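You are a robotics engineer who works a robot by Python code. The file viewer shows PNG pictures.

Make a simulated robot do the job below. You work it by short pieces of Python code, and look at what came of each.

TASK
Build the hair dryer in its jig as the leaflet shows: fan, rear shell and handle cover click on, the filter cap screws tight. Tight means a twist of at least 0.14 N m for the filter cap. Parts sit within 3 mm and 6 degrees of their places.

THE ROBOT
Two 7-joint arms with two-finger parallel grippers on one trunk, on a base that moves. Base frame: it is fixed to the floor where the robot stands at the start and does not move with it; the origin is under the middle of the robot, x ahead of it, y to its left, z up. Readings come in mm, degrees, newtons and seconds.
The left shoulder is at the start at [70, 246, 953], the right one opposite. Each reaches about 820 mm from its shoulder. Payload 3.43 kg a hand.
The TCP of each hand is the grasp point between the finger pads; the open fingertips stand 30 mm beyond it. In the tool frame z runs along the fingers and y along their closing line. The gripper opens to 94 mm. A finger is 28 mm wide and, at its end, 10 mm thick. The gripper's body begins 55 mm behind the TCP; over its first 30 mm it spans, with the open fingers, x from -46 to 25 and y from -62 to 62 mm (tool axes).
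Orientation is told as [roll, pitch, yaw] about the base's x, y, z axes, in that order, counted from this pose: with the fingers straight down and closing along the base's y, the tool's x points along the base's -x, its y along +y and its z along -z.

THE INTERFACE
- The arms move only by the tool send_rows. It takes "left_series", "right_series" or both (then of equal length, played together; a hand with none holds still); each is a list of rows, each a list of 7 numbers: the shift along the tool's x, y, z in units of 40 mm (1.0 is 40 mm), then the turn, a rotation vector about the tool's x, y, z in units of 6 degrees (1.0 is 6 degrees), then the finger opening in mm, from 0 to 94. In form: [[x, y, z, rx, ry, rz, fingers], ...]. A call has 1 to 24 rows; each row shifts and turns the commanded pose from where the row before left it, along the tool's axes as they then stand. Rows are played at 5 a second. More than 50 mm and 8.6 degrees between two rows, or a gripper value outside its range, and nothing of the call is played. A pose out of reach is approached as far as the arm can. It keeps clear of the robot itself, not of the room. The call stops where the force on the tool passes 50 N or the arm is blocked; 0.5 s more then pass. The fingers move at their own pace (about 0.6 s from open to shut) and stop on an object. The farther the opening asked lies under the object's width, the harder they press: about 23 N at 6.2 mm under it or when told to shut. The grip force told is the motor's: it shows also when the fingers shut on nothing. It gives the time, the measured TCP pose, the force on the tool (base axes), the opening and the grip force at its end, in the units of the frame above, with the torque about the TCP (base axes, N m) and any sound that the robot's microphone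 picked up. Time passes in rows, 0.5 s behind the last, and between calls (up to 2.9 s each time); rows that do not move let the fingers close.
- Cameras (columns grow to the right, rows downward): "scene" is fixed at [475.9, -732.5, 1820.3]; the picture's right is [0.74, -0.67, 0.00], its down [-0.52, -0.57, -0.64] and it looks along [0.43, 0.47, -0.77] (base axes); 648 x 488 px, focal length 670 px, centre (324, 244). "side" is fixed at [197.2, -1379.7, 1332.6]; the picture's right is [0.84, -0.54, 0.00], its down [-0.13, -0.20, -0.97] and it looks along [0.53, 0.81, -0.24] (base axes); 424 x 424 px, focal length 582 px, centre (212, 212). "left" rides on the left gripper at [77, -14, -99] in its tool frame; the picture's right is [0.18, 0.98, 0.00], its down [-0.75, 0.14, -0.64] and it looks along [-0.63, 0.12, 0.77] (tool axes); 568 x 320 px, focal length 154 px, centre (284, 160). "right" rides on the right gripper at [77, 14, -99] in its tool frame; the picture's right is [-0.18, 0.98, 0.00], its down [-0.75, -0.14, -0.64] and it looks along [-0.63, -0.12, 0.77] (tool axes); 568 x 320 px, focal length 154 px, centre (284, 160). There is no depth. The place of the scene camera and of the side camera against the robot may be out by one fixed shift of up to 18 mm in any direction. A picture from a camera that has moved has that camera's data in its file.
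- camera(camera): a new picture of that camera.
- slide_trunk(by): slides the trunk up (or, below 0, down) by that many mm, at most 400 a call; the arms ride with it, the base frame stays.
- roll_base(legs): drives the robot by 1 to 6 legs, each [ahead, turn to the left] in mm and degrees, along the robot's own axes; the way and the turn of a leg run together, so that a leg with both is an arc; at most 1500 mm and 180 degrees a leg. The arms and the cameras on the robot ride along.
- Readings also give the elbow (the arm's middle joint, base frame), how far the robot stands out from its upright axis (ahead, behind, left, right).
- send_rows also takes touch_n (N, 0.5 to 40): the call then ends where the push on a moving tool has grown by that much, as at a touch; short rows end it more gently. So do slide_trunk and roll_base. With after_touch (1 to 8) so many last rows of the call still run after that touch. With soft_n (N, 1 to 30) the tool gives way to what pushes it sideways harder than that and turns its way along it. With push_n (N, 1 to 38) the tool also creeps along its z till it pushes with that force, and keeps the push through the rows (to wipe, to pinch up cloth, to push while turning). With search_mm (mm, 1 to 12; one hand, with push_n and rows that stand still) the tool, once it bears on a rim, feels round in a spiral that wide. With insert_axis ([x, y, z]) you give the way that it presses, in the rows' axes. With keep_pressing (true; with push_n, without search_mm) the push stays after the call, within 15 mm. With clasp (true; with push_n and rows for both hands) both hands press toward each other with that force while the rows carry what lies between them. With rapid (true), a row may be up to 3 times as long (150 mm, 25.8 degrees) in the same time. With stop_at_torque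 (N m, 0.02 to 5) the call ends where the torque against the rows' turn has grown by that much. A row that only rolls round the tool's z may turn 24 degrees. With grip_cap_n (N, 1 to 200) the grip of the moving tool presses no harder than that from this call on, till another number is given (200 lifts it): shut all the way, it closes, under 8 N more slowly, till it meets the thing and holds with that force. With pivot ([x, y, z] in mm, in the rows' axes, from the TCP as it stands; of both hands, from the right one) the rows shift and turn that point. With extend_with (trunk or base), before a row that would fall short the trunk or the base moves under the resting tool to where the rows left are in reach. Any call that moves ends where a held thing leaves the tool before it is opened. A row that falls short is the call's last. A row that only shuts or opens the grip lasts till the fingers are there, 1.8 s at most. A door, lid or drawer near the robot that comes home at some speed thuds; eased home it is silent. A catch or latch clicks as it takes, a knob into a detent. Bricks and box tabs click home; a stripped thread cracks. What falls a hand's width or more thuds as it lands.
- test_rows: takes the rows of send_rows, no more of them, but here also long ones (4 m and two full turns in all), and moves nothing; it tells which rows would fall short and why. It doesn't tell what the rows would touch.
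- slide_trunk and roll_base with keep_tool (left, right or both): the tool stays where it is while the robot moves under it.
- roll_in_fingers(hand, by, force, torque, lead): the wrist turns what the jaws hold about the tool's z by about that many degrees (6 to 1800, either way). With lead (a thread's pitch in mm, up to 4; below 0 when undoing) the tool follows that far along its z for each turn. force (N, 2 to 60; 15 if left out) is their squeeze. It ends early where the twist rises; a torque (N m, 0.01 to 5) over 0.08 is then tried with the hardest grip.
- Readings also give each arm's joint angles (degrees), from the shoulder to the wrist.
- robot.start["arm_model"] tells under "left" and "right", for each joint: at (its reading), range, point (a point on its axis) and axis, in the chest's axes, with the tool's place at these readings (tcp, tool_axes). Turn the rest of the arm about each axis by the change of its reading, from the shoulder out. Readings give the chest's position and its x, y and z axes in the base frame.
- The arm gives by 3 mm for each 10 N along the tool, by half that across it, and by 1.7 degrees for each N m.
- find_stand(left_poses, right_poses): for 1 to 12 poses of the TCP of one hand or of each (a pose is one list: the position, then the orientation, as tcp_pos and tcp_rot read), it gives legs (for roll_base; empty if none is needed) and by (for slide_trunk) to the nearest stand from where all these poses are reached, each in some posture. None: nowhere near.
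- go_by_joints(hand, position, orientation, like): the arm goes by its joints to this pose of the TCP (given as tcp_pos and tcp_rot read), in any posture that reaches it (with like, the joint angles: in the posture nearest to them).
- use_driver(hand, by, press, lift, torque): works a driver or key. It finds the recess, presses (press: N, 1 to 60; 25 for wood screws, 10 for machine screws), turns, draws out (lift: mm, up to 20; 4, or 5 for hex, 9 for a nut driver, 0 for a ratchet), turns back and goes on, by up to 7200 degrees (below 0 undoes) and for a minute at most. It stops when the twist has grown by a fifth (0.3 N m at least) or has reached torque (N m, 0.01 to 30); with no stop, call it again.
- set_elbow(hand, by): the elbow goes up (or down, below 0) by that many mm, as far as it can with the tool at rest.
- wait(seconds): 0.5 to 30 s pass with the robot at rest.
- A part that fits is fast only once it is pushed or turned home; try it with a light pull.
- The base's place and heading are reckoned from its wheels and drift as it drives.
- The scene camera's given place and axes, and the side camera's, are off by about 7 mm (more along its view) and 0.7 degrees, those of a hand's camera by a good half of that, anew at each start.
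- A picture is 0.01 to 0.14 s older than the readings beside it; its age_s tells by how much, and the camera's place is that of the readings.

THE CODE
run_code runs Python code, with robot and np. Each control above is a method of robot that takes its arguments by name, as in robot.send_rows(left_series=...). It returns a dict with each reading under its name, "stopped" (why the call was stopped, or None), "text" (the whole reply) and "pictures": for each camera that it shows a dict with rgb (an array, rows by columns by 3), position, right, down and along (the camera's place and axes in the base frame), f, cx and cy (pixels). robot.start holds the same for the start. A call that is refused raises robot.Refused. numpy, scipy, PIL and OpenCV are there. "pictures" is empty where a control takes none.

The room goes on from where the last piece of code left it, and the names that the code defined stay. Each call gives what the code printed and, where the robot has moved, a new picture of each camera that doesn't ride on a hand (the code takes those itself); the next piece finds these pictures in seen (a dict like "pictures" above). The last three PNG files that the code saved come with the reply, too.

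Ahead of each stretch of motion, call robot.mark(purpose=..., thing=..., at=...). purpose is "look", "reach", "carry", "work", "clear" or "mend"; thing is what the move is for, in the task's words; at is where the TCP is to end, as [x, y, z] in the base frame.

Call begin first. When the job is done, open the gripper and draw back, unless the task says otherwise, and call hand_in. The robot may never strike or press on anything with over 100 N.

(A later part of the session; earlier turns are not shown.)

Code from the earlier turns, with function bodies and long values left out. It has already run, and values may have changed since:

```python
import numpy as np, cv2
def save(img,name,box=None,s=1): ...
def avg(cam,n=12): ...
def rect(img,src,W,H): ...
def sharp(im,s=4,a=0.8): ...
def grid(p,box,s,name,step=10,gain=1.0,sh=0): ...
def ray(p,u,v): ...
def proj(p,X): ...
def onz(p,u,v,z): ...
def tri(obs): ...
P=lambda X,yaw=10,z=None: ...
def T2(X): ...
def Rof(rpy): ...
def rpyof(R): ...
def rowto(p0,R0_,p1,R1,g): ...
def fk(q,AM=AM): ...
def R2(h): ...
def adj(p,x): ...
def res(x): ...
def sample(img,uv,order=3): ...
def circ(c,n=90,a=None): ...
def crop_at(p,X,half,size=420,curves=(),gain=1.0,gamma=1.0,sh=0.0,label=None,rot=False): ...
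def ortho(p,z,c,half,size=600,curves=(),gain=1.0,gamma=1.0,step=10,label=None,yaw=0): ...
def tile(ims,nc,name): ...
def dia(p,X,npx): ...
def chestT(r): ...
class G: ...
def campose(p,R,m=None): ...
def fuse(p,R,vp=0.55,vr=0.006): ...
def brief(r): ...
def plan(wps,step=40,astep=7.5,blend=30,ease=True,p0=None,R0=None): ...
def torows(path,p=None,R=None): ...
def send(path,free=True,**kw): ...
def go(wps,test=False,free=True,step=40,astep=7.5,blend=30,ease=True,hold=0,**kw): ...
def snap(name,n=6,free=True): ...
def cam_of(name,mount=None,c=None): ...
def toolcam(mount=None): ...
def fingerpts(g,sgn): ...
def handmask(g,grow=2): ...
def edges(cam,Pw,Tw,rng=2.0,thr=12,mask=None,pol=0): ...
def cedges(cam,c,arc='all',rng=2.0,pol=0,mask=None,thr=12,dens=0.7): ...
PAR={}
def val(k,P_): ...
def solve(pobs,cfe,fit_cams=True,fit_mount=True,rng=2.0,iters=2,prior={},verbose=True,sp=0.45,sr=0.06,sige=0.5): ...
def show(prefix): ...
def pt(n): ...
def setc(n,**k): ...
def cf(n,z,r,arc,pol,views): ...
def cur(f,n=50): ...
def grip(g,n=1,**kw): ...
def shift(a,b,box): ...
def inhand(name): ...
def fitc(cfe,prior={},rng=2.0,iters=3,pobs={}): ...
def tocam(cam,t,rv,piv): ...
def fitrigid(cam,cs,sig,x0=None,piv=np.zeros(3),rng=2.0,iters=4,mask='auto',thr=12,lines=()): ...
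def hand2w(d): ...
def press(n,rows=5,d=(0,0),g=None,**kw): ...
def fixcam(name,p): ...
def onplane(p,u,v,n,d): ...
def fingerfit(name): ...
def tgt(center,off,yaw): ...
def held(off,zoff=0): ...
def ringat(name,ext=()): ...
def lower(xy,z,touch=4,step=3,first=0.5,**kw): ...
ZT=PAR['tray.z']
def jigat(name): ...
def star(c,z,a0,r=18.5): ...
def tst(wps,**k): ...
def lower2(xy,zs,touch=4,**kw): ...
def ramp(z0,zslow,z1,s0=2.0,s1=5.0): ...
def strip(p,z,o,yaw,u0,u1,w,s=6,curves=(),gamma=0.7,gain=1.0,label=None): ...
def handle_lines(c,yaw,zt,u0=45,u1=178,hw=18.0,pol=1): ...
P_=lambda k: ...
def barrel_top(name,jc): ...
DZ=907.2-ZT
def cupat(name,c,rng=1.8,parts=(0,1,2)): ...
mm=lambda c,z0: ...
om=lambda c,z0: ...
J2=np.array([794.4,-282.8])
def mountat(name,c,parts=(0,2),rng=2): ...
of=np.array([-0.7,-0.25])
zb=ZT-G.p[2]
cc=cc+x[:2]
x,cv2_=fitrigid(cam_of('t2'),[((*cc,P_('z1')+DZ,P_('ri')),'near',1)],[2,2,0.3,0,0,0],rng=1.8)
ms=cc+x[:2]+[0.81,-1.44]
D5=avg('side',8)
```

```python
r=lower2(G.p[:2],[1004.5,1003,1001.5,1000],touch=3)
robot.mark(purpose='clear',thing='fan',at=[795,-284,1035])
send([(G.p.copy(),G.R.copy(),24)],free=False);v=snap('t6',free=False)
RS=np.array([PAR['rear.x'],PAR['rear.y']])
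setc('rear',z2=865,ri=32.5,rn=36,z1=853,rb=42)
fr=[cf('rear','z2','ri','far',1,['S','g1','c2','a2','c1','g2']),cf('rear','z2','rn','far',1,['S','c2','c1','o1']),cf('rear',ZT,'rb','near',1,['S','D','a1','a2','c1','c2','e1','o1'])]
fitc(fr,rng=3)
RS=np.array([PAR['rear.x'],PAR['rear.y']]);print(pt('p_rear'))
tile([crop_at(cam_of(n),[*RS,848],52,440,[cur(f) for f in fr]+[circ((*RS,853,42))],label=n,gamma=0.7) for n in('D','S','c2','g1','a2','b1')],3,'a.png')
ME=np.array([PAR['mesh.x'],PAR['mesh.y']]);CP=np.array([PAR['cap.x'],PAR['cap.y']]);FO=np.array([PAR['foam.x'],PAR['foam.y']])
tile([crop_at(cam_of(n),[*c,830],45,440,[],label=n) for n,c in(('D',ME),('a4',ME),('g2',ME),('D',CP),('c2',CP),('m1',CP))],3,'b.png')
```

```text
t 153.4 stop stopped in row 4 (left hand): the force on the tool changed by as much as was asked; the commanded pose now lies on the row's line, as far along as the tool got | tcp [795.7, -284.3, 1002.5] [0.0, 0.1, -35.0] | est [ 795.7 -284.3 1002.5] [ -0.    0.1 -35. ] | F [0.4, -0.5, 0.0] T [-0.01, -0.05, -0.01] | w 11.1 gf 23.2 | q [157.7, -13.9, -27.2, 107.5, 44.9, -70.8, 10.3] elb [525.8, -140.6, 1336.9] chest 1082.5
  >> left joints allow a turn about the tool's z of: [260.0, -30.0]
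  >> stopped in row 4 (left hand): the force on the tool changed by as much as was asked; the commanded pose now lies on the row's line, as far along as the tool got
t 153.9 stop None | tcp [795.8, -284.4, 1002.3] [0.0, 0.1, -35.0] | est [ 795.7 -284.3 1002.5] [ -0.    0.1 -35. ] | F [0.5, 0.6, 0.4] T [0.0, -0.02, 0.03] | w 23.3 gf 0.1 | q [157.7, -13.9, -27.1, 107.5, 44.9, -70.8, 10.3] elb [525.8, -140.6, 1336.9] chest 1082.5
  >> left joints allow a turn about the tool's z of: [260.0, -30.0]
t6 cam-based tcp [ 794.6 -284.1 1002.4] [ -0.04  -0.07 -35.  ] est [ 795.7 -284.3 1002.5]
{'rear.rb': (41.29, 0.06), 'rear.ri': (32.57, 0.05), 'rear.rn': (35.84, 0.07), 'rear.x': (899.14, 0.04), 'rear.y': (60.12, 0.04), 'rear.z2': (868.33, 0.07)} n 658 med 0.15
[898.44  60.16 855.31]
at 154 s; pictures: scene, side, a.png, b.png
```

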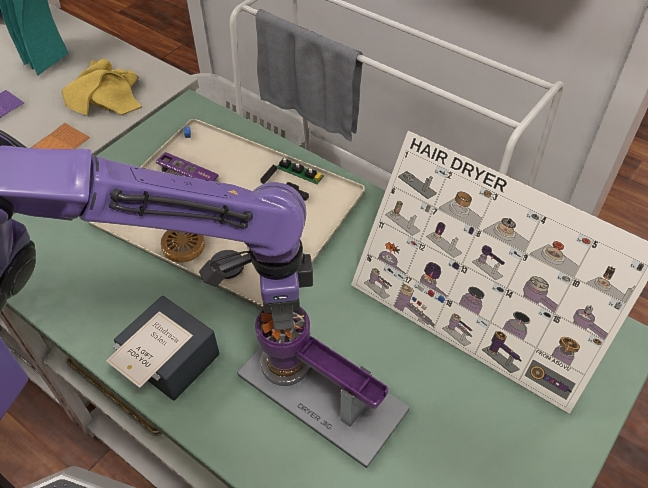

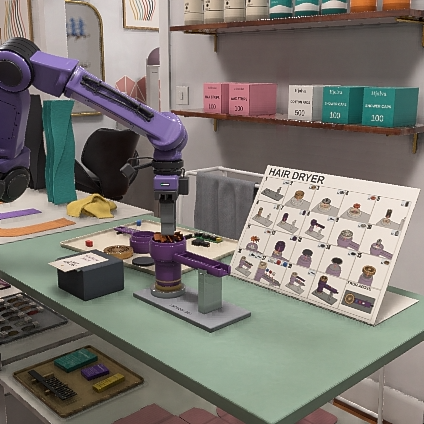

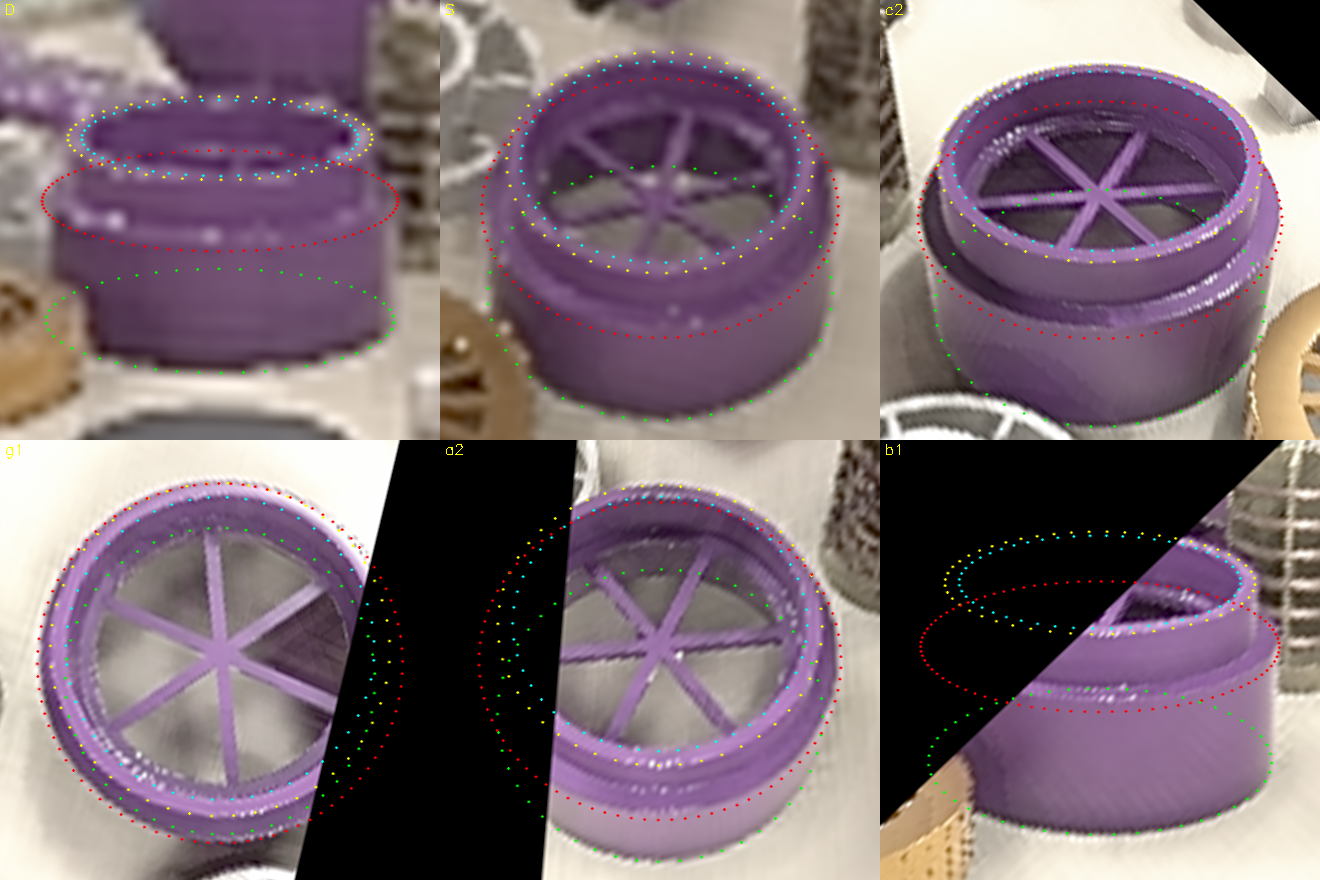

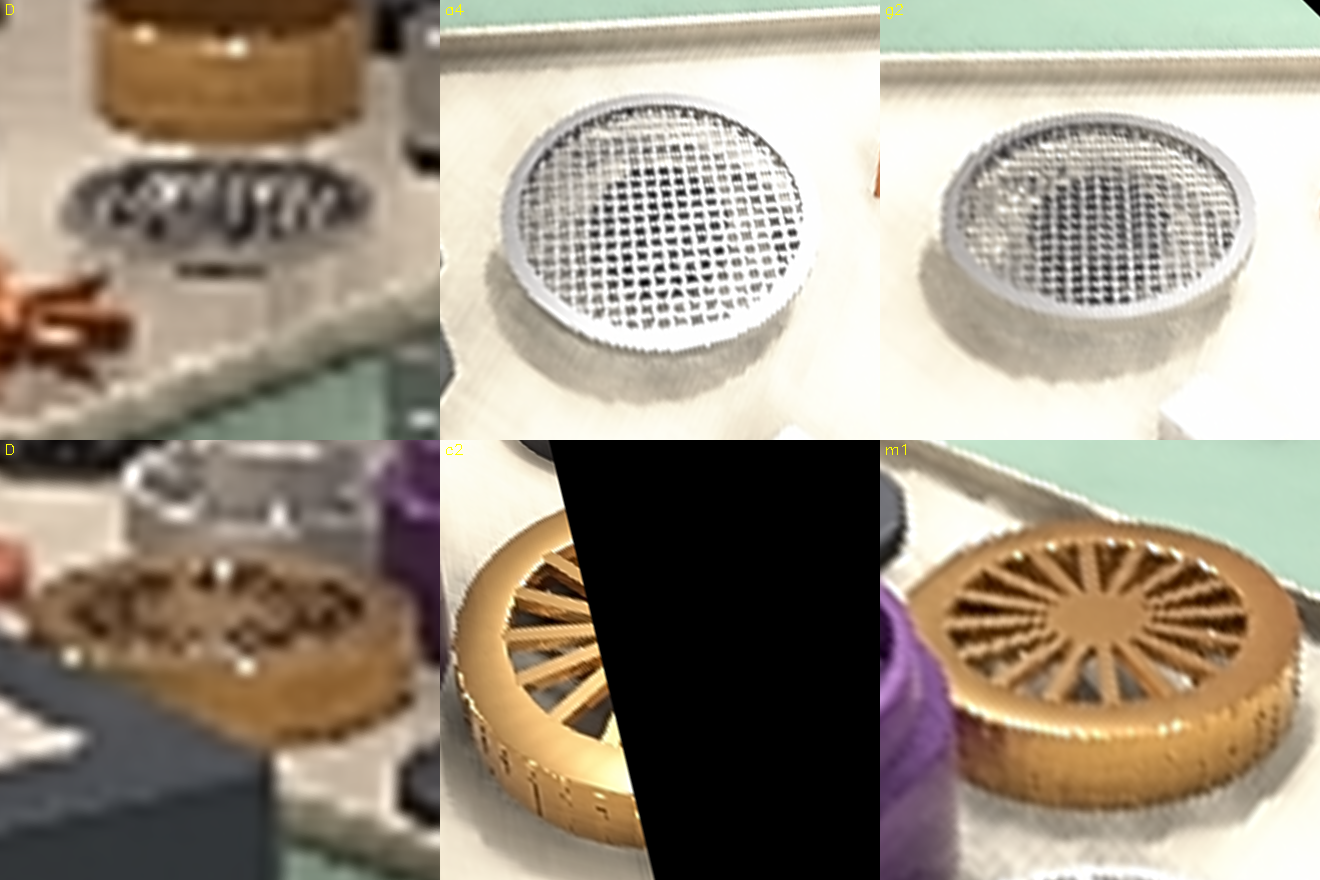

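```python
robot.mark(purpose='reach',thing='rear shell',at=[*RS,887])
G.p=np.array([795.2,-284.2,1002.4]);G.R=Rof([-0.02,0.02,-35])
go([([795.2,-284.2,1035],None,24),([865,-90,1005],None,80),([*RS,950],[0,0,-35],80),([*RS,915],None,80)],blend=35,hold=2,test=True)
v=snap('u1')
rm=lambda c,z0:[((*c,z0+45.03,32.57),'far',1),((*c,z0+45.03,32.57),'near',0),((*c,z0,41.29),'near',1),((*c,z0+45.03,35.84),'far',1)]
xr,cvr=fitrigid(cam_of('u1'),rm(RS,ZT),[3,3,0.5,0,0,0],rng=1.8)
tile([crop_at(cam_of('u1'),[*RS,850],52,600,cvr,gamma=0.8)],1,'a.png')
```

```text
t 157.1 stop None | tcp [900.3, 61.0, 915.1] [0.0, 0.1, -35.0] | est [899.9  60.7 915.1] [  0.     0.05 -35.  ] | F [-0.1, 0.6, 0.0] T [0.0, 0.01, -0.01] | w 80.0 gf 0.1 | q [153.3, 16.3, -70.8, 113.6, 42.7, -53.6, -51.4] elb [668.3, -58.0, 1320.5] chest 1082.0
  >> left joints allow a turn about the tool's z of: [140.0, -230.0]
u1 cam-based tcp [898.7  61.4 914.3] [ -0.14   0.03 -35.03] est [899.4  60.9 914.8]
pose [ 0.1   0.08 -0.79  0.    0.    0.  ] sd [0.09 0.08 0.17 0.   0.   0.  ] n [70, 44, 39, 73] med [0.07, 0.16, -0.07, 0.0] mad 0.1
at 157 s; pictures: scene, side, a.png
```

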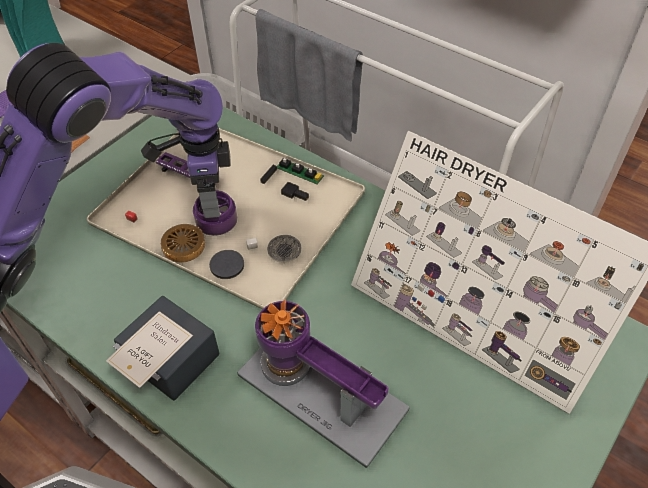

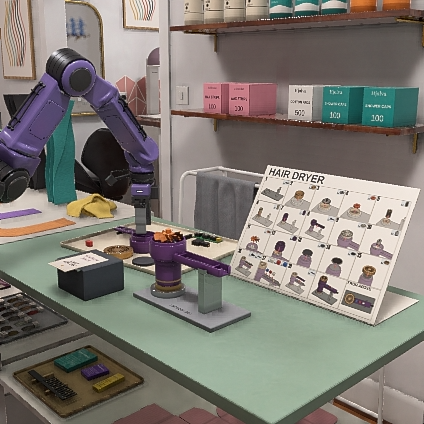

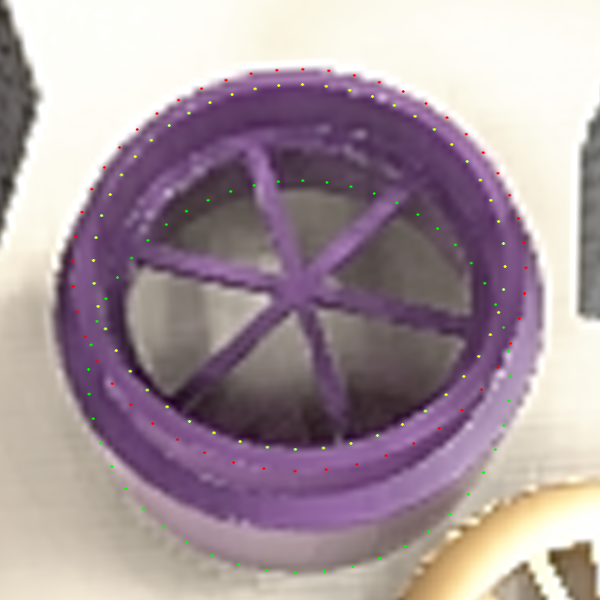

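```python
c=RS+xr[:2];Rt=Rof([0.02,-0.02,-35])
r=send([(np.r_[c,z],Rt,78) for z in(910,905,900,896,893,891,889.5,888,886.5,885,883.5)],touch_n=2.5)
r=send([(G.p.copy(),G.R.copy(),0)],free=False)
v=snap('u2');h=inhand('u2')
zb=ZT-G.p[2]
xr,cvr=fitrigid(cam_of(h),rm((0,0),zb),[3,1,0.8,.3,.3,0],rng=1.8,piv=[0,0,zb])
im0=crop_at(cam_of(h),[0,0,-35],55,600,cvr,gamma=0.8)
tile([im0],1,'a.png')
```

```text
t 159.8 stop stopped in row 11 (left hand): the force on the tool changed by as much as was asked; the commanded pose now lies on the row's line, as far along as the tool got | tcp [899.6, 60.1, 886.3] [0.1, 0.1, -35.0] | est [899.6  60.1 886.3] [  0.1   0.1 -35. ] | F [0.0, -0.2, 1.5] T [0.03, 0.01, 0.0] | w 78.0 gf 0.0 | q [151.9, 19.8, -68.6, 113.7, 42.4, -48.7, -53.4] elb [686.3, -52.6, 1307.5] chest 1082.1
  >> left joints allow a turn about the tool's z of: [140.0, -240.0]
  >> stopped in row 11 (left hand): the force on the tool changed by as much as was asked; the commanded pose now lies on the row's line, as far along as the tool got
t 160.8 stop None | tcp [899.3, 59.6, 886.3] [0.1, 0.1, -35.0] | est [899.6  60.1 886.3] [  0.1   0.1 -35. ] | F [-1.6, 0.5, 0.0] T [0.01, 0.0, 0.01] | w 70.5 gf 22.4 | q [151.9, 19.7, -68.6, 113.8, 42.4, -48.6, -53.4] elb [686.3, -52.6, 1307.5] chest 1082.2
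  >> left joints allow a turn about the tool's z of: [140.0, -240.0]
u2 cam-based tcp [899.6  59.1 886.6] [  0.01   0.05 -35.01] est [899.6  59.6 886.5]
pose [-0.76 -0.2  -1.02 -0.05  0.26  0.  ] sd [0.12 0.12 0.14 0.18 0.12 0.  ] n [56, 46, 39, 52] med [-0.03, 0.06, -0.01, 0.03] mad 0.09
at 161 s; pictures: scene, side, a.png
```

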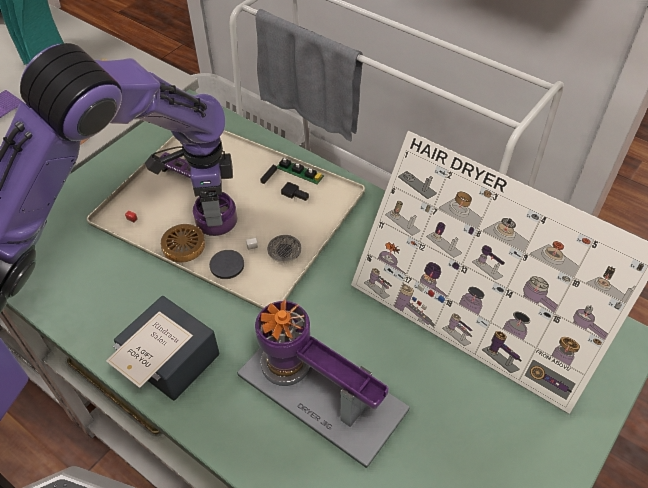

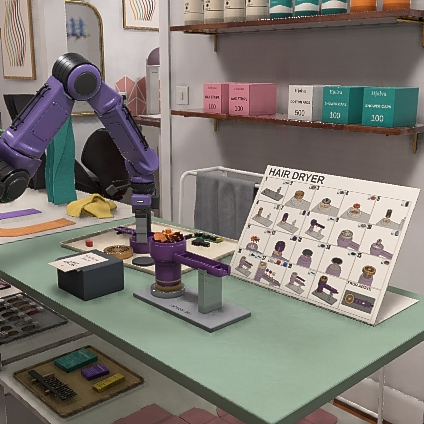

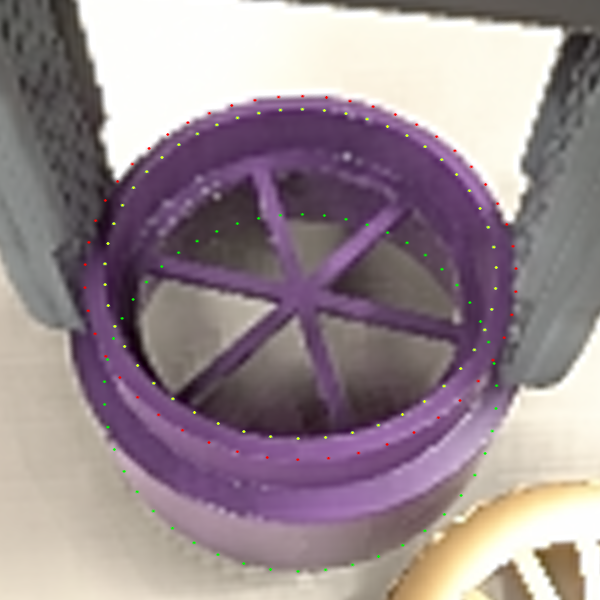

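```python
orr=np.array([-0.62,-0.2])
x,_=fitrigid(cam_of('t6'),[((*J2,P_('z1')+DZ,P_('ri')),'all',0),((*J2,P_('z1')+DZ,P_('ro')),'far',1)],[2,2,0.3,0,0,0],rng=1.5);cc6=J2+x[:2]
x,cvk=fitrigid(cam_of('t6'),[((*cc6,971.0,11.93),'near',0),((*cc6,979.8,6.3),'all',0)],[2,2,0.3,0,0,0],rng=2.5);kn6=x[:2].copy();print('cup',cc6,'knob-cup',kn6)
im0=ortho(cam_of('t6'),979.8,cc6,20,440,step=5,gamma=0.9,curves=cvk,yaw=-35)
t=tgt([794.0,-283.0],orr,-35)
robot.mark(purpose='carry',thing='rear shell',at=[*t,1016])
r=go([([*G.p[:2],950],None),([880,-110,1048],[0,0,-35]),([*t,1066],None),([*t,1027],None)],blend=60,hold=2,test=True)
v=snap('v1');h=inhand('v1')
hc=held(orr,zb)[:2]
tile([im0,ortho(cam_of('v1'),979.8,hc,20,440,step=5,gamma=0.8,yaw=-35)],2,'a.png')
tile([crop_at(cam_of('v1'),G.p-[0,0,55],55,900,[circ((*hc,958.4,35.94),60),circ((*hc,952,42),60),circ((*hc,P_('zs')+DZ,42),60)],gamma=0.7)],1,'b.png')
```

```text
pose [-0.47 -0.1   0.15 -0.   -0.   -0.  ] sd [0.1  0.1  0.22 0.   0.   0.  ] n [73, 18] med [-0.01, 0.04] mad 0.17
pose [ 0.68 -0.65  0.07 -0.   -0.   -0.  ] sd [0.21 0.18 0.3  0.   0.   0.  ] n [11, 17] med [-0.22, -0.05] mad 0.24
cup [ 793.93 -282.9 ] knob-cup [ 0.68 -0.65]
t 164.2 stop None | tcp [793.2, -285.9, 1030.2] [0.0, 0.1, -35.1] | est [ 793.9 -284.6 1028.7] [  0.     0.04 -35.04] | F [-0.3, -0.1, -1.1] T [-0.02, 0.0, -0.03] | w 70.5 gf 22.9 | q [159.9, -15.1, -28.2, 105.9, 46.1, -76.2, 12.6] elb [517.2, -136.1, 1338.7] chest 1082.0
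  >> left joints allow a turn about the tool's z of: [210.0, -20.0]
v1 cam-based tcp [ 794.  -283.1 1029.9] [  0.03   0.06 -35.01] est [ 793.9 -284.1 1029.1]
at 164 s; pictures: scene, side, a.png, b.png
```

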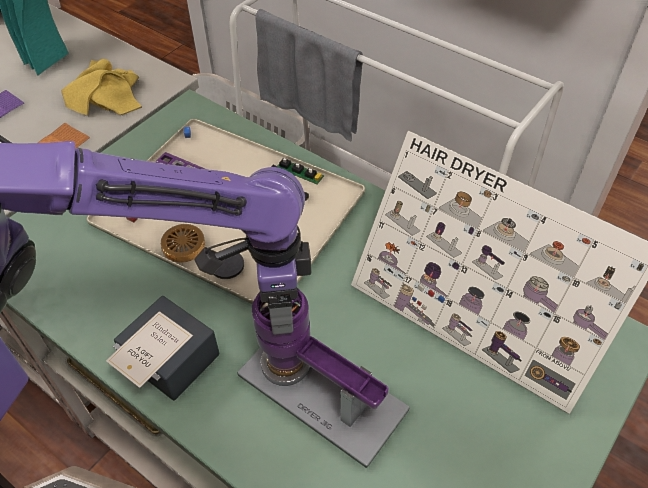

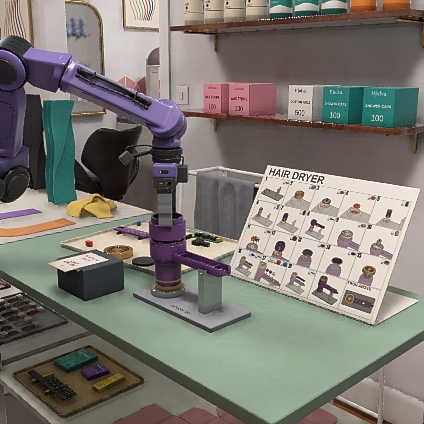

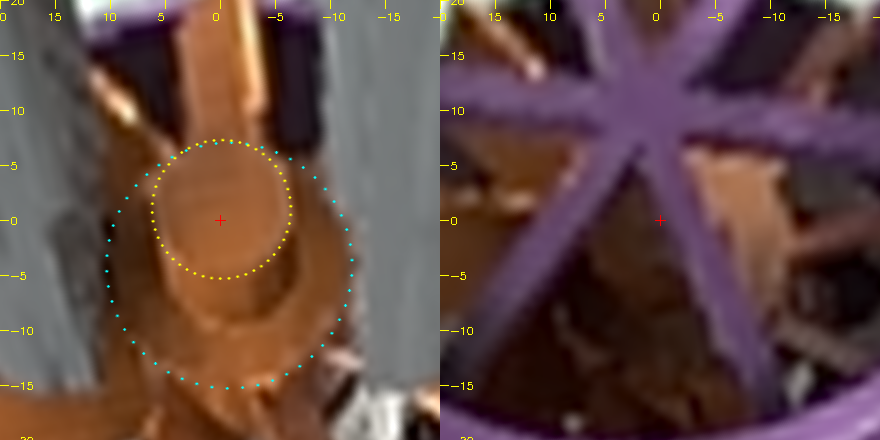

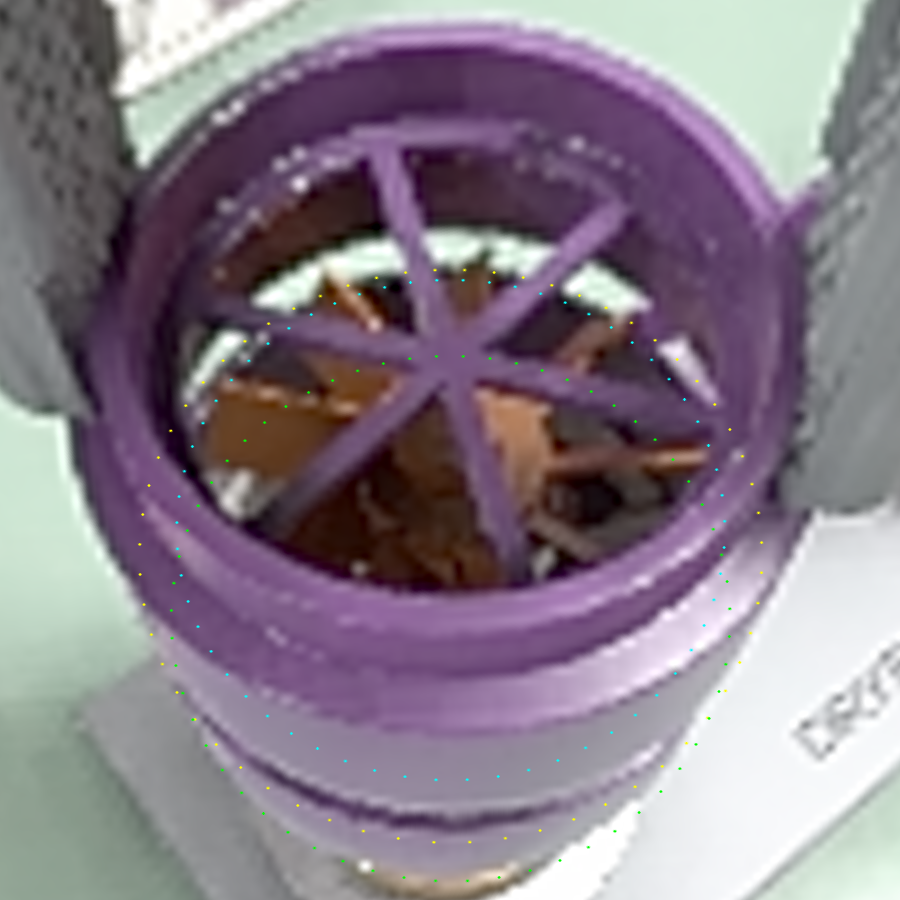

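```python
m=[((*hc,958.4,38.25),'far',1),((*hc,P_('zs')+DZ,42),'near',1)]
x,cv_=fitrigid(cam_of('v1'),m[:1],[2,2,0.2,0,0,0],rng=1.8,thr=40)
x1,cv1=fitrigid(cam_of('v1'),m[1:],[2,2,0.2,0,0,0],rng=2.2)
x2,cv2_=fitrigid(cam_of('v1'),m,[2,2,0.2,0,0,0],rng=1.8,x0=(x+x1)/2)
x3,_=fitrigid(cam_of('t1'),[((793.71,-283.69,P_('zs')+DZ,42),'near',1)],[2,2,0.2,0,0,0],rng=2.2)
jc,cv3=jigat('v1');print('ring',jc-hc)
tile([crop_at(cam_of('v1'),G.p-[0,0,75],48,900,cv_+cv1+cv3,gamma=0.7)],1,'b.png')
```

```text
pose [ 0.44  0.5  -0.01 -0.    0.    0.  ] sd [0.22 0.21 0.2  0.   0.   0.  ] n [40] med [0.02] mad 0.13
pose [ 1.61 -1.06 -0.01  0.    0.   -0.  ] sd [0.17 0.24 0.2  0.   0.   0.  ] n [29] med [0.1] mad 0.35
pose [ 1.13  0.45 -0.22  0.    0.    0.  ] sd [0.13 0.16 0.18 0.   0.   0.  ] n [59, 22] med [0.2, 0.21] mad 0.35
pose [ 0.5   0.78 -0.   -0.    0.    0.  ] sd [0.13 0.35 0.2  0.   0.   0.  ] n [24] med [-0.02] mad 0.14
pose [ 792.87 -282.52    0.03    0.      0.      0.  ] sd [0.16 0.25 0.4  0.   0.   0.  ] n [27, 22] med [0.11, -0.16] mad 0.17
ring [0.18 0.95]
at 164 s; pictures: b.png
```

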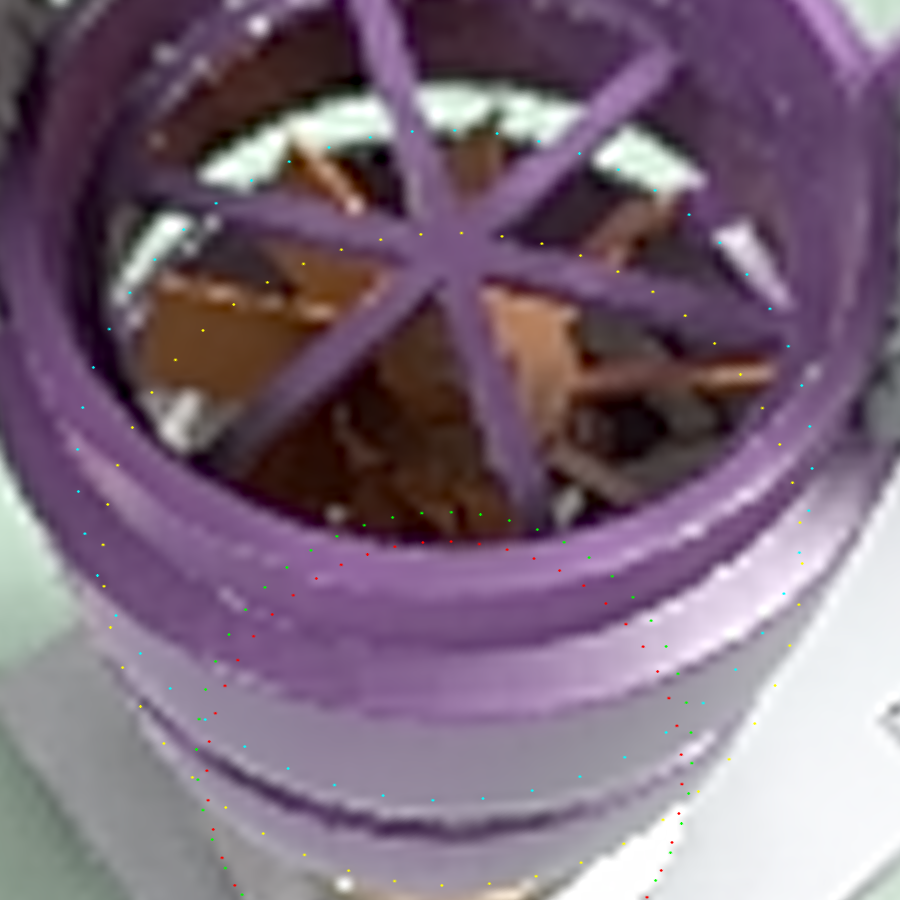

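```python
r=lower2(G.p[:2]+[0.55,0.4],ramp(G.p[2],1019,1011,1.8,2),touch=4)
v=snap('v2',free=False);h=inhand('v2')
xr2,cvr=fitrigid(cam_of(h),[(a,b_,0) for a,b_,_ in rm((0,0),zb)],[1,1,0.8,.3,2,0],rng=1.3,piv=[0,0,-25],x0=[-0.6,-0.2,-1,0,0,0])
print('bottom',G.p[2]+zb)
D5=avg('side',8);tile([crop_at(cam_of('v2'),G.p-[0,0,50],55,600,[],gamma=0.7),crop_at(fixcam('D',D5),[795,-283,965],60,600,[],gain=1.4)],2,'a.png')
```

```text
t 166.7 stop stopped in row 10 (left hand): the force on the tool changed by as much as was asked; the commanded pose now lies on the row's line, as far along as the tool got | tcp [794.0, -282.4, 1017.4] [0.0, 0.0, -35.1] | est [ 794.  -282.4 1017.4] [  0.    0.  -35.1] | F [-0.2, -0.2, -2.1] T [-0.05, -0.02, 0.03] | w 70.5 gf 22.5 | q [159.0, -14.7, -27.9, 106.9, 45.7, -73.7, 11.3] elb [524.9, -137.5, 1337.8] chest 1081.9
  >> left joints allow a turn about the tool's z of: [270.0, -20.0]
  >> heard: snap
  >> stopped in row 10 (left hand): the force on the tool changed by as much as was asked; the commanded pose now lies on the row's line, as far along as the tool got
v2 cam-based tcp [ 794.3 -282.7 1016.7] [ -0.1   -0.07 -35.03] est [ 794.  -282.4 1017.4]
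pose [-0.58 -0.23 -0.83 -0.15  0.45  0.  ] sd [0.09 0.07 0.14 0.19 0.14 0.  ] n [58, 48, 36, 51] med [0.05, 0.02, -0.03, -0.01] mad 0.08
bottom 954.2202954480892
at 167 s; pictures: scene, side, a.png
```

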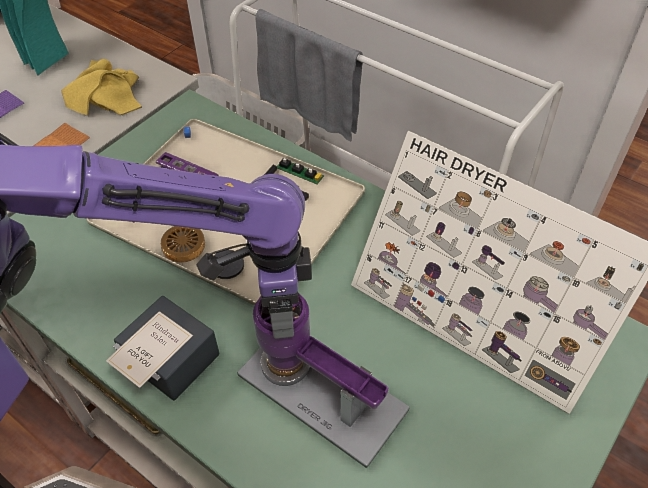

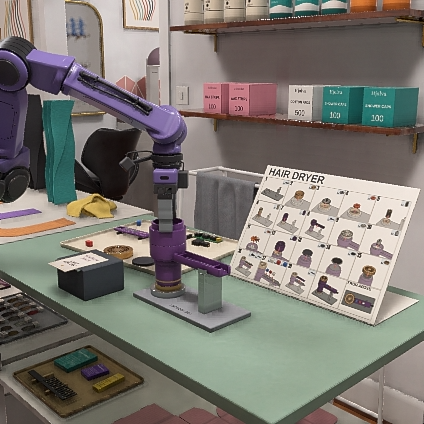

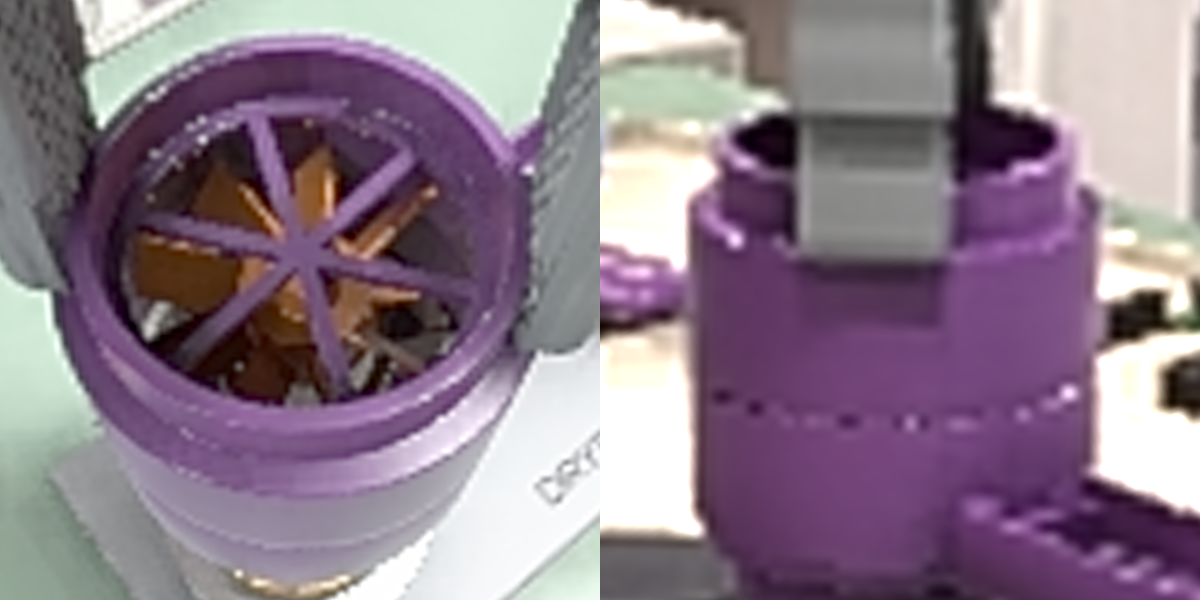

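```python
robot.mark(purpose='work',thing='rear shell',at=[794,-282.5,1016])
G.p=np.array([794.1,-282.6,1017.1])
r=press(14,5);zseat=G.p[2];v=snap('v3',free=False)
G.p=np.array([794.1,-282.6,zseat-6.8]);G.R=Rof([-0.03,-0.03,-35.05])
r=send([(G.p+[0,0,dz],G.R.copy(),0) for dz in(3,6,8.8,8.8,8.8,8.8)],free=False)
v=snap('v4',free=False);D6=avg('side',8)
tile([crop_at(cam_of(inhand(n)),[-25,0,-65],35,500,[],gamma=0.8) for n in('v3','v4')],2,'a.png')
```

```text
t 167.8 stop None | tcp [793.7, -282.2, 1017.1] [0.1, -0.4, -35.1] | est [ 793.7 -282.2 1017.1] [  0.1  -0.4 -35.1] | F [0.2, 0.7, 12.1] T [-0.04, 0.06, 0.03] | w 70.5 gf 23.0 | q [158.8, -14.5, -27.9, 106.9, 45.5, -73.1, 11.0] elb [521.6, -136.3, 1335.9] chest 1083.3
  >> left joints allow a turn about the tool's z of: [260.0, -20.0]
v3 cam-based tcp [ 793.5 -282.9 1016.9] [ -0.06  -0.29 -35.01] est [ 793.7 -282.2 1017.1]
t 169.1 stop None | tcp [795.7, -282.3, 1019.0] [0.0, 0.2, -35.1] | est [ 794.1 -282.6 1019.1] [ -0.03  -0.03 -35.05] | F [0.8, -0.5, -3.0] T [0.04, 0.04, -0.06] | w 70.5 gf 23.4 | q [159.1, -14.4, -27.9, 106.7, 45.4, -74.1, 11.6] elb [522.9, -133.8, 1334.4] chest 1081.4
  >> left joints allow a turn about the tool's z of: [270.0, -20.0]
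v4 cam-based tcp [ 794.2 -281.6 1020. ] [  0.11   0.19 -35.05] est [ 794.1 -282.6 1019.1]
at 169 s; pictures: scene, side, a.png
```

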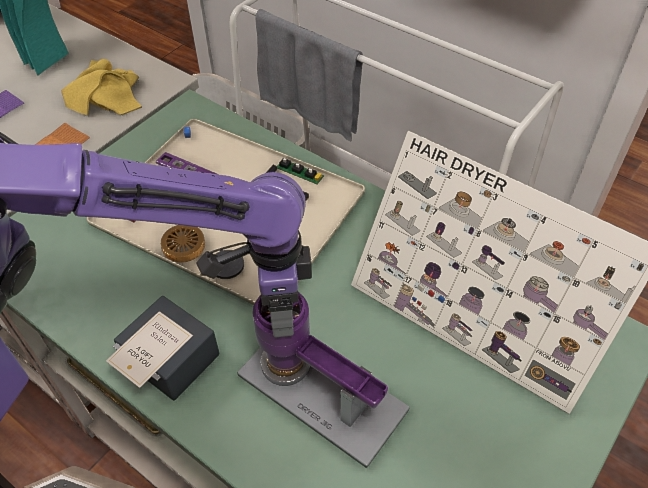

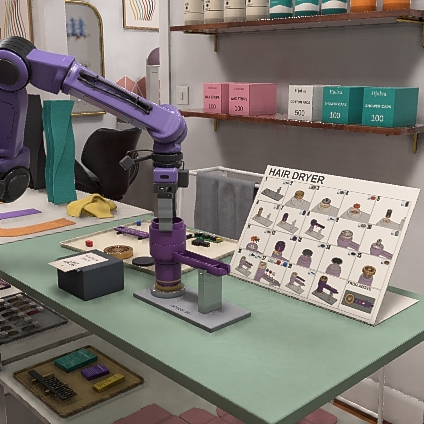

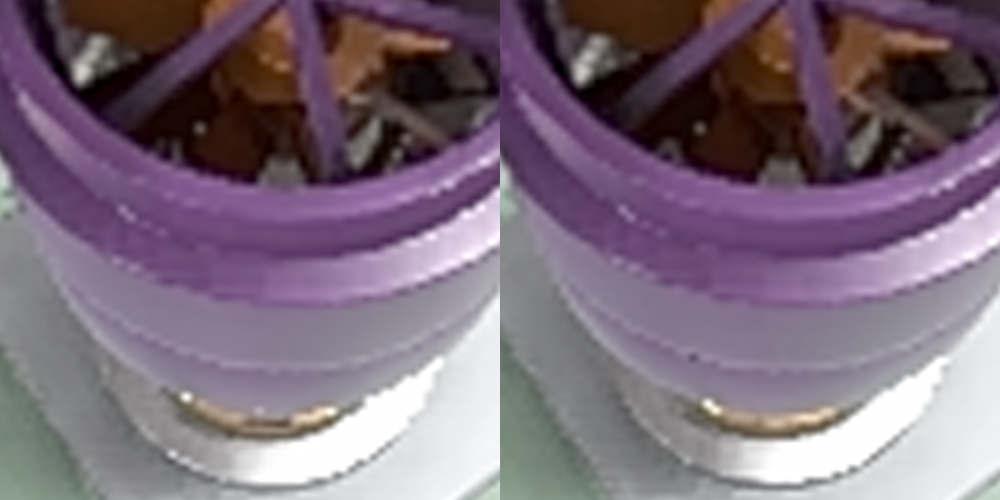

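```python
r=lower2(G.p[:2]+[-0.2,0],[1018,1016.8,1015.6,1014.4,1013.2],touch=5.5)
robot.mark(purpose='clear',thing='rear shell',at=[794,-282.5,1050])
send([(G.p.copy(),G.R.copy(),82)],free=False);v=snap('v5',free=False)
ZN=998.2
def neckat(name,c,rng=1.8,parts=(0,1,2)):
    m=[((*c,ZN,32.57),'far',1),((*c,ZN,32.57),'near',0),((*c,ZN,35.84),'far',1),((*c,ZN,35.84),'near',0)]
    x,cv_=fitrigid(cam_of(name),[m[i] for i in parts],[2,2,0.5,0,0,0],rng=rng);return c+x[:2],cv_
nk,cv_=neckat('v5',np.array([794,-282.5]));print('neck',nk)
im0=crop_at(cam_of('v5'),[*nk,985],52,500,cv_,gamma=0.8)
robot.mark(purpose='reach',thing='filter foam',at=[*FO,859])
r=go([([*G.p[:2],1052],None,82),([850,-150,1030],None,76),([*FO,950],[0,0,-35],76),([*FO,890],None,76)],blend=30,hold=2,test=True)
v=snap('w1')
fm_=lambda c,z0:[((*c,z0+7.14,31.74),'far',1),((*c,z0,31.74),'near',1)]
xo,cvo=fitrigid(cam_of('w1'),fm_(FO,ZT),[3,3,0.5,0,0,0],rng=3)
tile([im0,crop_at(cam_of('w1'),[*FO,828],52,500,cvo)],2,'a.png')
```

```text
t 170.9 stop stopped in row 5 (left hand): the force on the tool changed by as much as was asked; the commanded pose now lies on the row's line, as far along as the tool got | tcp [795.1, -283.7, 1017.2] [-0.2, -0.1, -35.2] | est [ 795.1 -283.7 1017.2] [ -0.2  -0.1 -35.2] | F [0.4, 0.3, 0.1] T [-0.09, -0.05, 0.01] | w 70.5 gf 23.3 | q [159.1, -14.4, -27.7, 107.0, 45.3, -73.3, 11.3] elb [522.9, -133.8, 1334.4] chest 1081.3
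  >> left joints allow a turn about the tool's z of: [270.0, -20.0]
  >> stopped in row 5 (left hand): the force on the tool changed by as much as was asked; the commanded pose now lies on the row's line, as far along as the tool got
t 171.4 stop None | tcp [795.1, -283.8, 1017.1] [-0.2, -0.1, -35.2] | est [ 795.1 -283.7 1017.2] [ -0.2  -0.1 -35.2] | F [-0.4, -0.5, 0.6] T [0.02, 0.03, -0.01] | w 82.3 gf 0.0 | q [159.1, -14.4, -27.7, 107.0, 45.3, -73.3, 11.3] elb [522.9, -133.8, 1334.4] chest 1081.4
  >> left joints allow a turn about the tool's z of: [270.0, -20.0]
v5 cam-based tcp [ 795.3 -283.  1016.9] [ -0.09  -0.22 -34.97] est [ 795.1 -283.7 1017.2]
pose [ 0.75 -1.43 -0.35  0.    0.   -0.  ] sd [0.1  0.08 0.15 0.   0.   0.  ] n [77, 47, 64] med [0.03, 0.06, -0.04] mad 0.11
neck [ 794.75 -283.93]
t 174.3 stop None | tcp [844.9, -46.4, 889.4] [-0.1, 0.0, -35.2] | est [845.6 -46.3 889.6] [ -0.05   0.   -35.11] | F [-0.1, 0.4, 0.2] T [0.04, 0.02, 0.02] | w 76.2 gf 0.0 | q [152.3, 4.7, -54.8, 126.4, 44.9, -44.2, -42.8] elb [622.2, -102.1, 1329.3] chest 1081.1
  >> left joints allow a turn about the tool's z of: [160.0, -230.0]
w1 cam-based tcp [844.6 -44.8 889.5] [ -0.08   0.03 -35.  ] est [845.3 -45.8 889.6]
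pose [ 0.1  -0.24  0.06  0.   -0.   -0.  ] sd [0.13 0.1  0.26 0.   0.   0.  ] n [72, 40] med [0.02, 0.02] mad 0.07
at 174 s; pictures: scene, side, a.png
```

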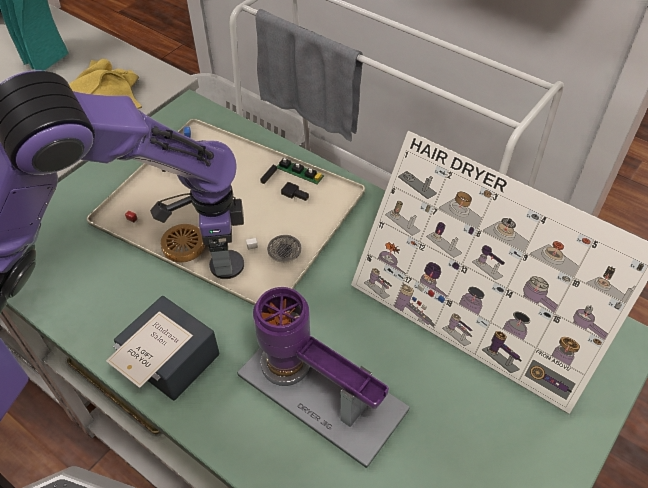

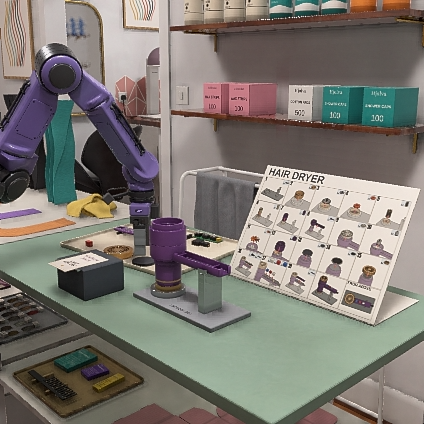

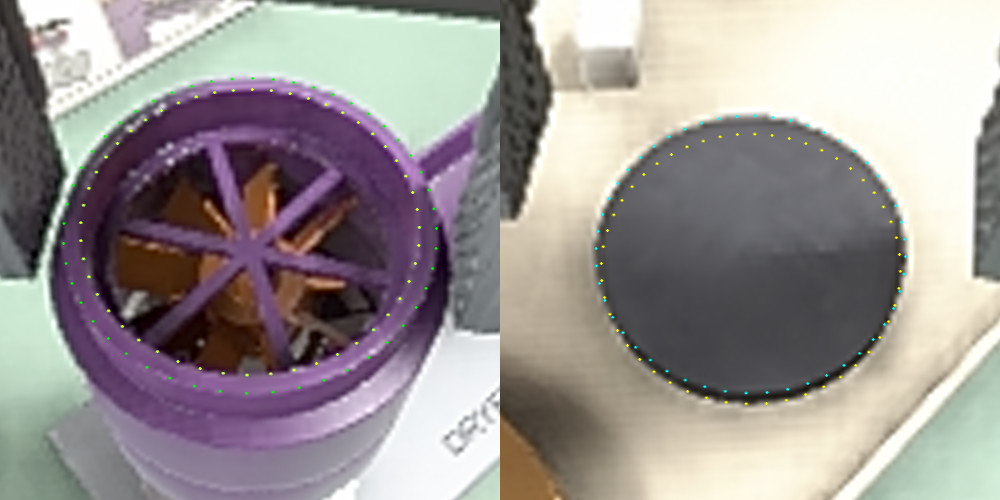

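```python
c=FO+xo[:2]
go([([*c,858.7],[0.02,0,-35],72)],step=15,hold=1)
r=grip(0);v=snap('w2');h=inhand('w2')
zb=ZT-G.p[2]
xo,cvo=fitrigid(cam_of(h),fm_((0,0),zb),[3,1,0.5,.2,.2,0],rng=2,piv=[0,0,zb])
im0=crop_at(cam_of(h),[0,0,-32],45,440,cvo)
ZN=997.9;J3=np.array([794.4,-283.2])
t=tgt(J3,xo[:2],-35)
robot.mark(purpose='carry',thing='filter foam',at=[*t,1030])
r=go([([c[0]+5,c[1]-5,960],None),([860,-140,1050],[0,0,-35]),([*t,1058],None),([*t,1039],None)],blend=50,hold=2,test=True)
v=snap('x1');h=inhand('x1')
xo2,cvo=fitrigid(cam_of(h),fm_((0,0),zb),[1,1,0.4,.2,.2,0],rng=1.5,piv=[0,0,zb],x0=xo)
hc=held(xo,zb)[:2]
tile([im0,crop_at(cam_of(h),[0,0,-40],50,440,cvo,gamma=0.7)],2,'a.png')
tile([crop_at(cam_of('x1'),G.p-[0,0,45],50,900,[circ((*hc,ZN,32.57),60),circ((*hc,ZN,35.84),60),circ((*hc,985.3,41.3),60)],gamma=0.7)],1,'b.png')
```

```text
t 175.5 stop None | tcp [846.3, -47.5, 857.7] [-0.2, 0.0, -35.2] | est [846.6 -46.8 858.4] [ -0.05   0.   -35.06] | F [0.2, -0.1, -0.8] T [0.0, -0.01, -0.04] | w 72.4 gf 0.1 | q [149.6, 9.6, -52.3, 125.5, 45.0, -38.3, -45.7] elb [651.9, -101.6, 1315.6] chest 1081.1
  >> left joints allow a turn about the tool's z of: [170.0, -230.0]
t 176.4 stop None | tcp [846.4, -47.7, 857.8] [0.3, -0.2, -34.8] | est [846.6 -47.  858.3] [  0.05  -0.06 -34.99] | F [-0.7, 0.6, 0.0] T [0.03, -0.03, 0.01] | w 61.5 gf 22.9 | q [149.5, 9.3, -52.2, 125.7, 45.0, -38.0, -45.4] elb [652.2, -102.2, 1316.1] chest 1081.1
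  >> left joints allow a turn about the tool's z of: [170.0, -230.0]
w2 cam-based tcp [847.5 -46.4 858.9] [  0.22  -0.16 -34.65] est [846.7 -46.9 858.4]
pose [-0.68  0.02  0.23  0.17  0.03  0.  ] sd [0.14 0.1  0.25 0.19 0.19 0.  ] n [50, 47] med [0.05, -0.02] mad 0.17
t 179.5 stop None | tcp [796.1, -281.3, 1039.0] [0.0, 0.1, -34.7] | est [ 795.4 -282.8 1039. ] [ -0.     0.02 -34.93] | F [0.4, -0.6, -0.5] T [0.0, 0.04, -0.03] | w 61.5 gf 23.0 | q [159.7, -16.3, -29.9, 105.0, 48.2, -78.8, 12.6] elb [512.8, -138.0, 1336.3] chest 1080.9
  >> left joints allow a turn about the tool's z of: [210.0, -10.0]
x1 cam-based tcp [ 794.4 -282.2 1039.5] [ -0.07   0.14 -34.59] est [ 795.1 -282.6 1039.1]
pose [-0.97  0.33  0.62  0.13 -0.01 -0.  ] sd [0.24 0.16 0.29 0.2  0.19 0.  ] n [49, 12] med [-0.03, -0.76] mad 0.11
at 180 s; pictures: scene, side, a.png, b.png
```

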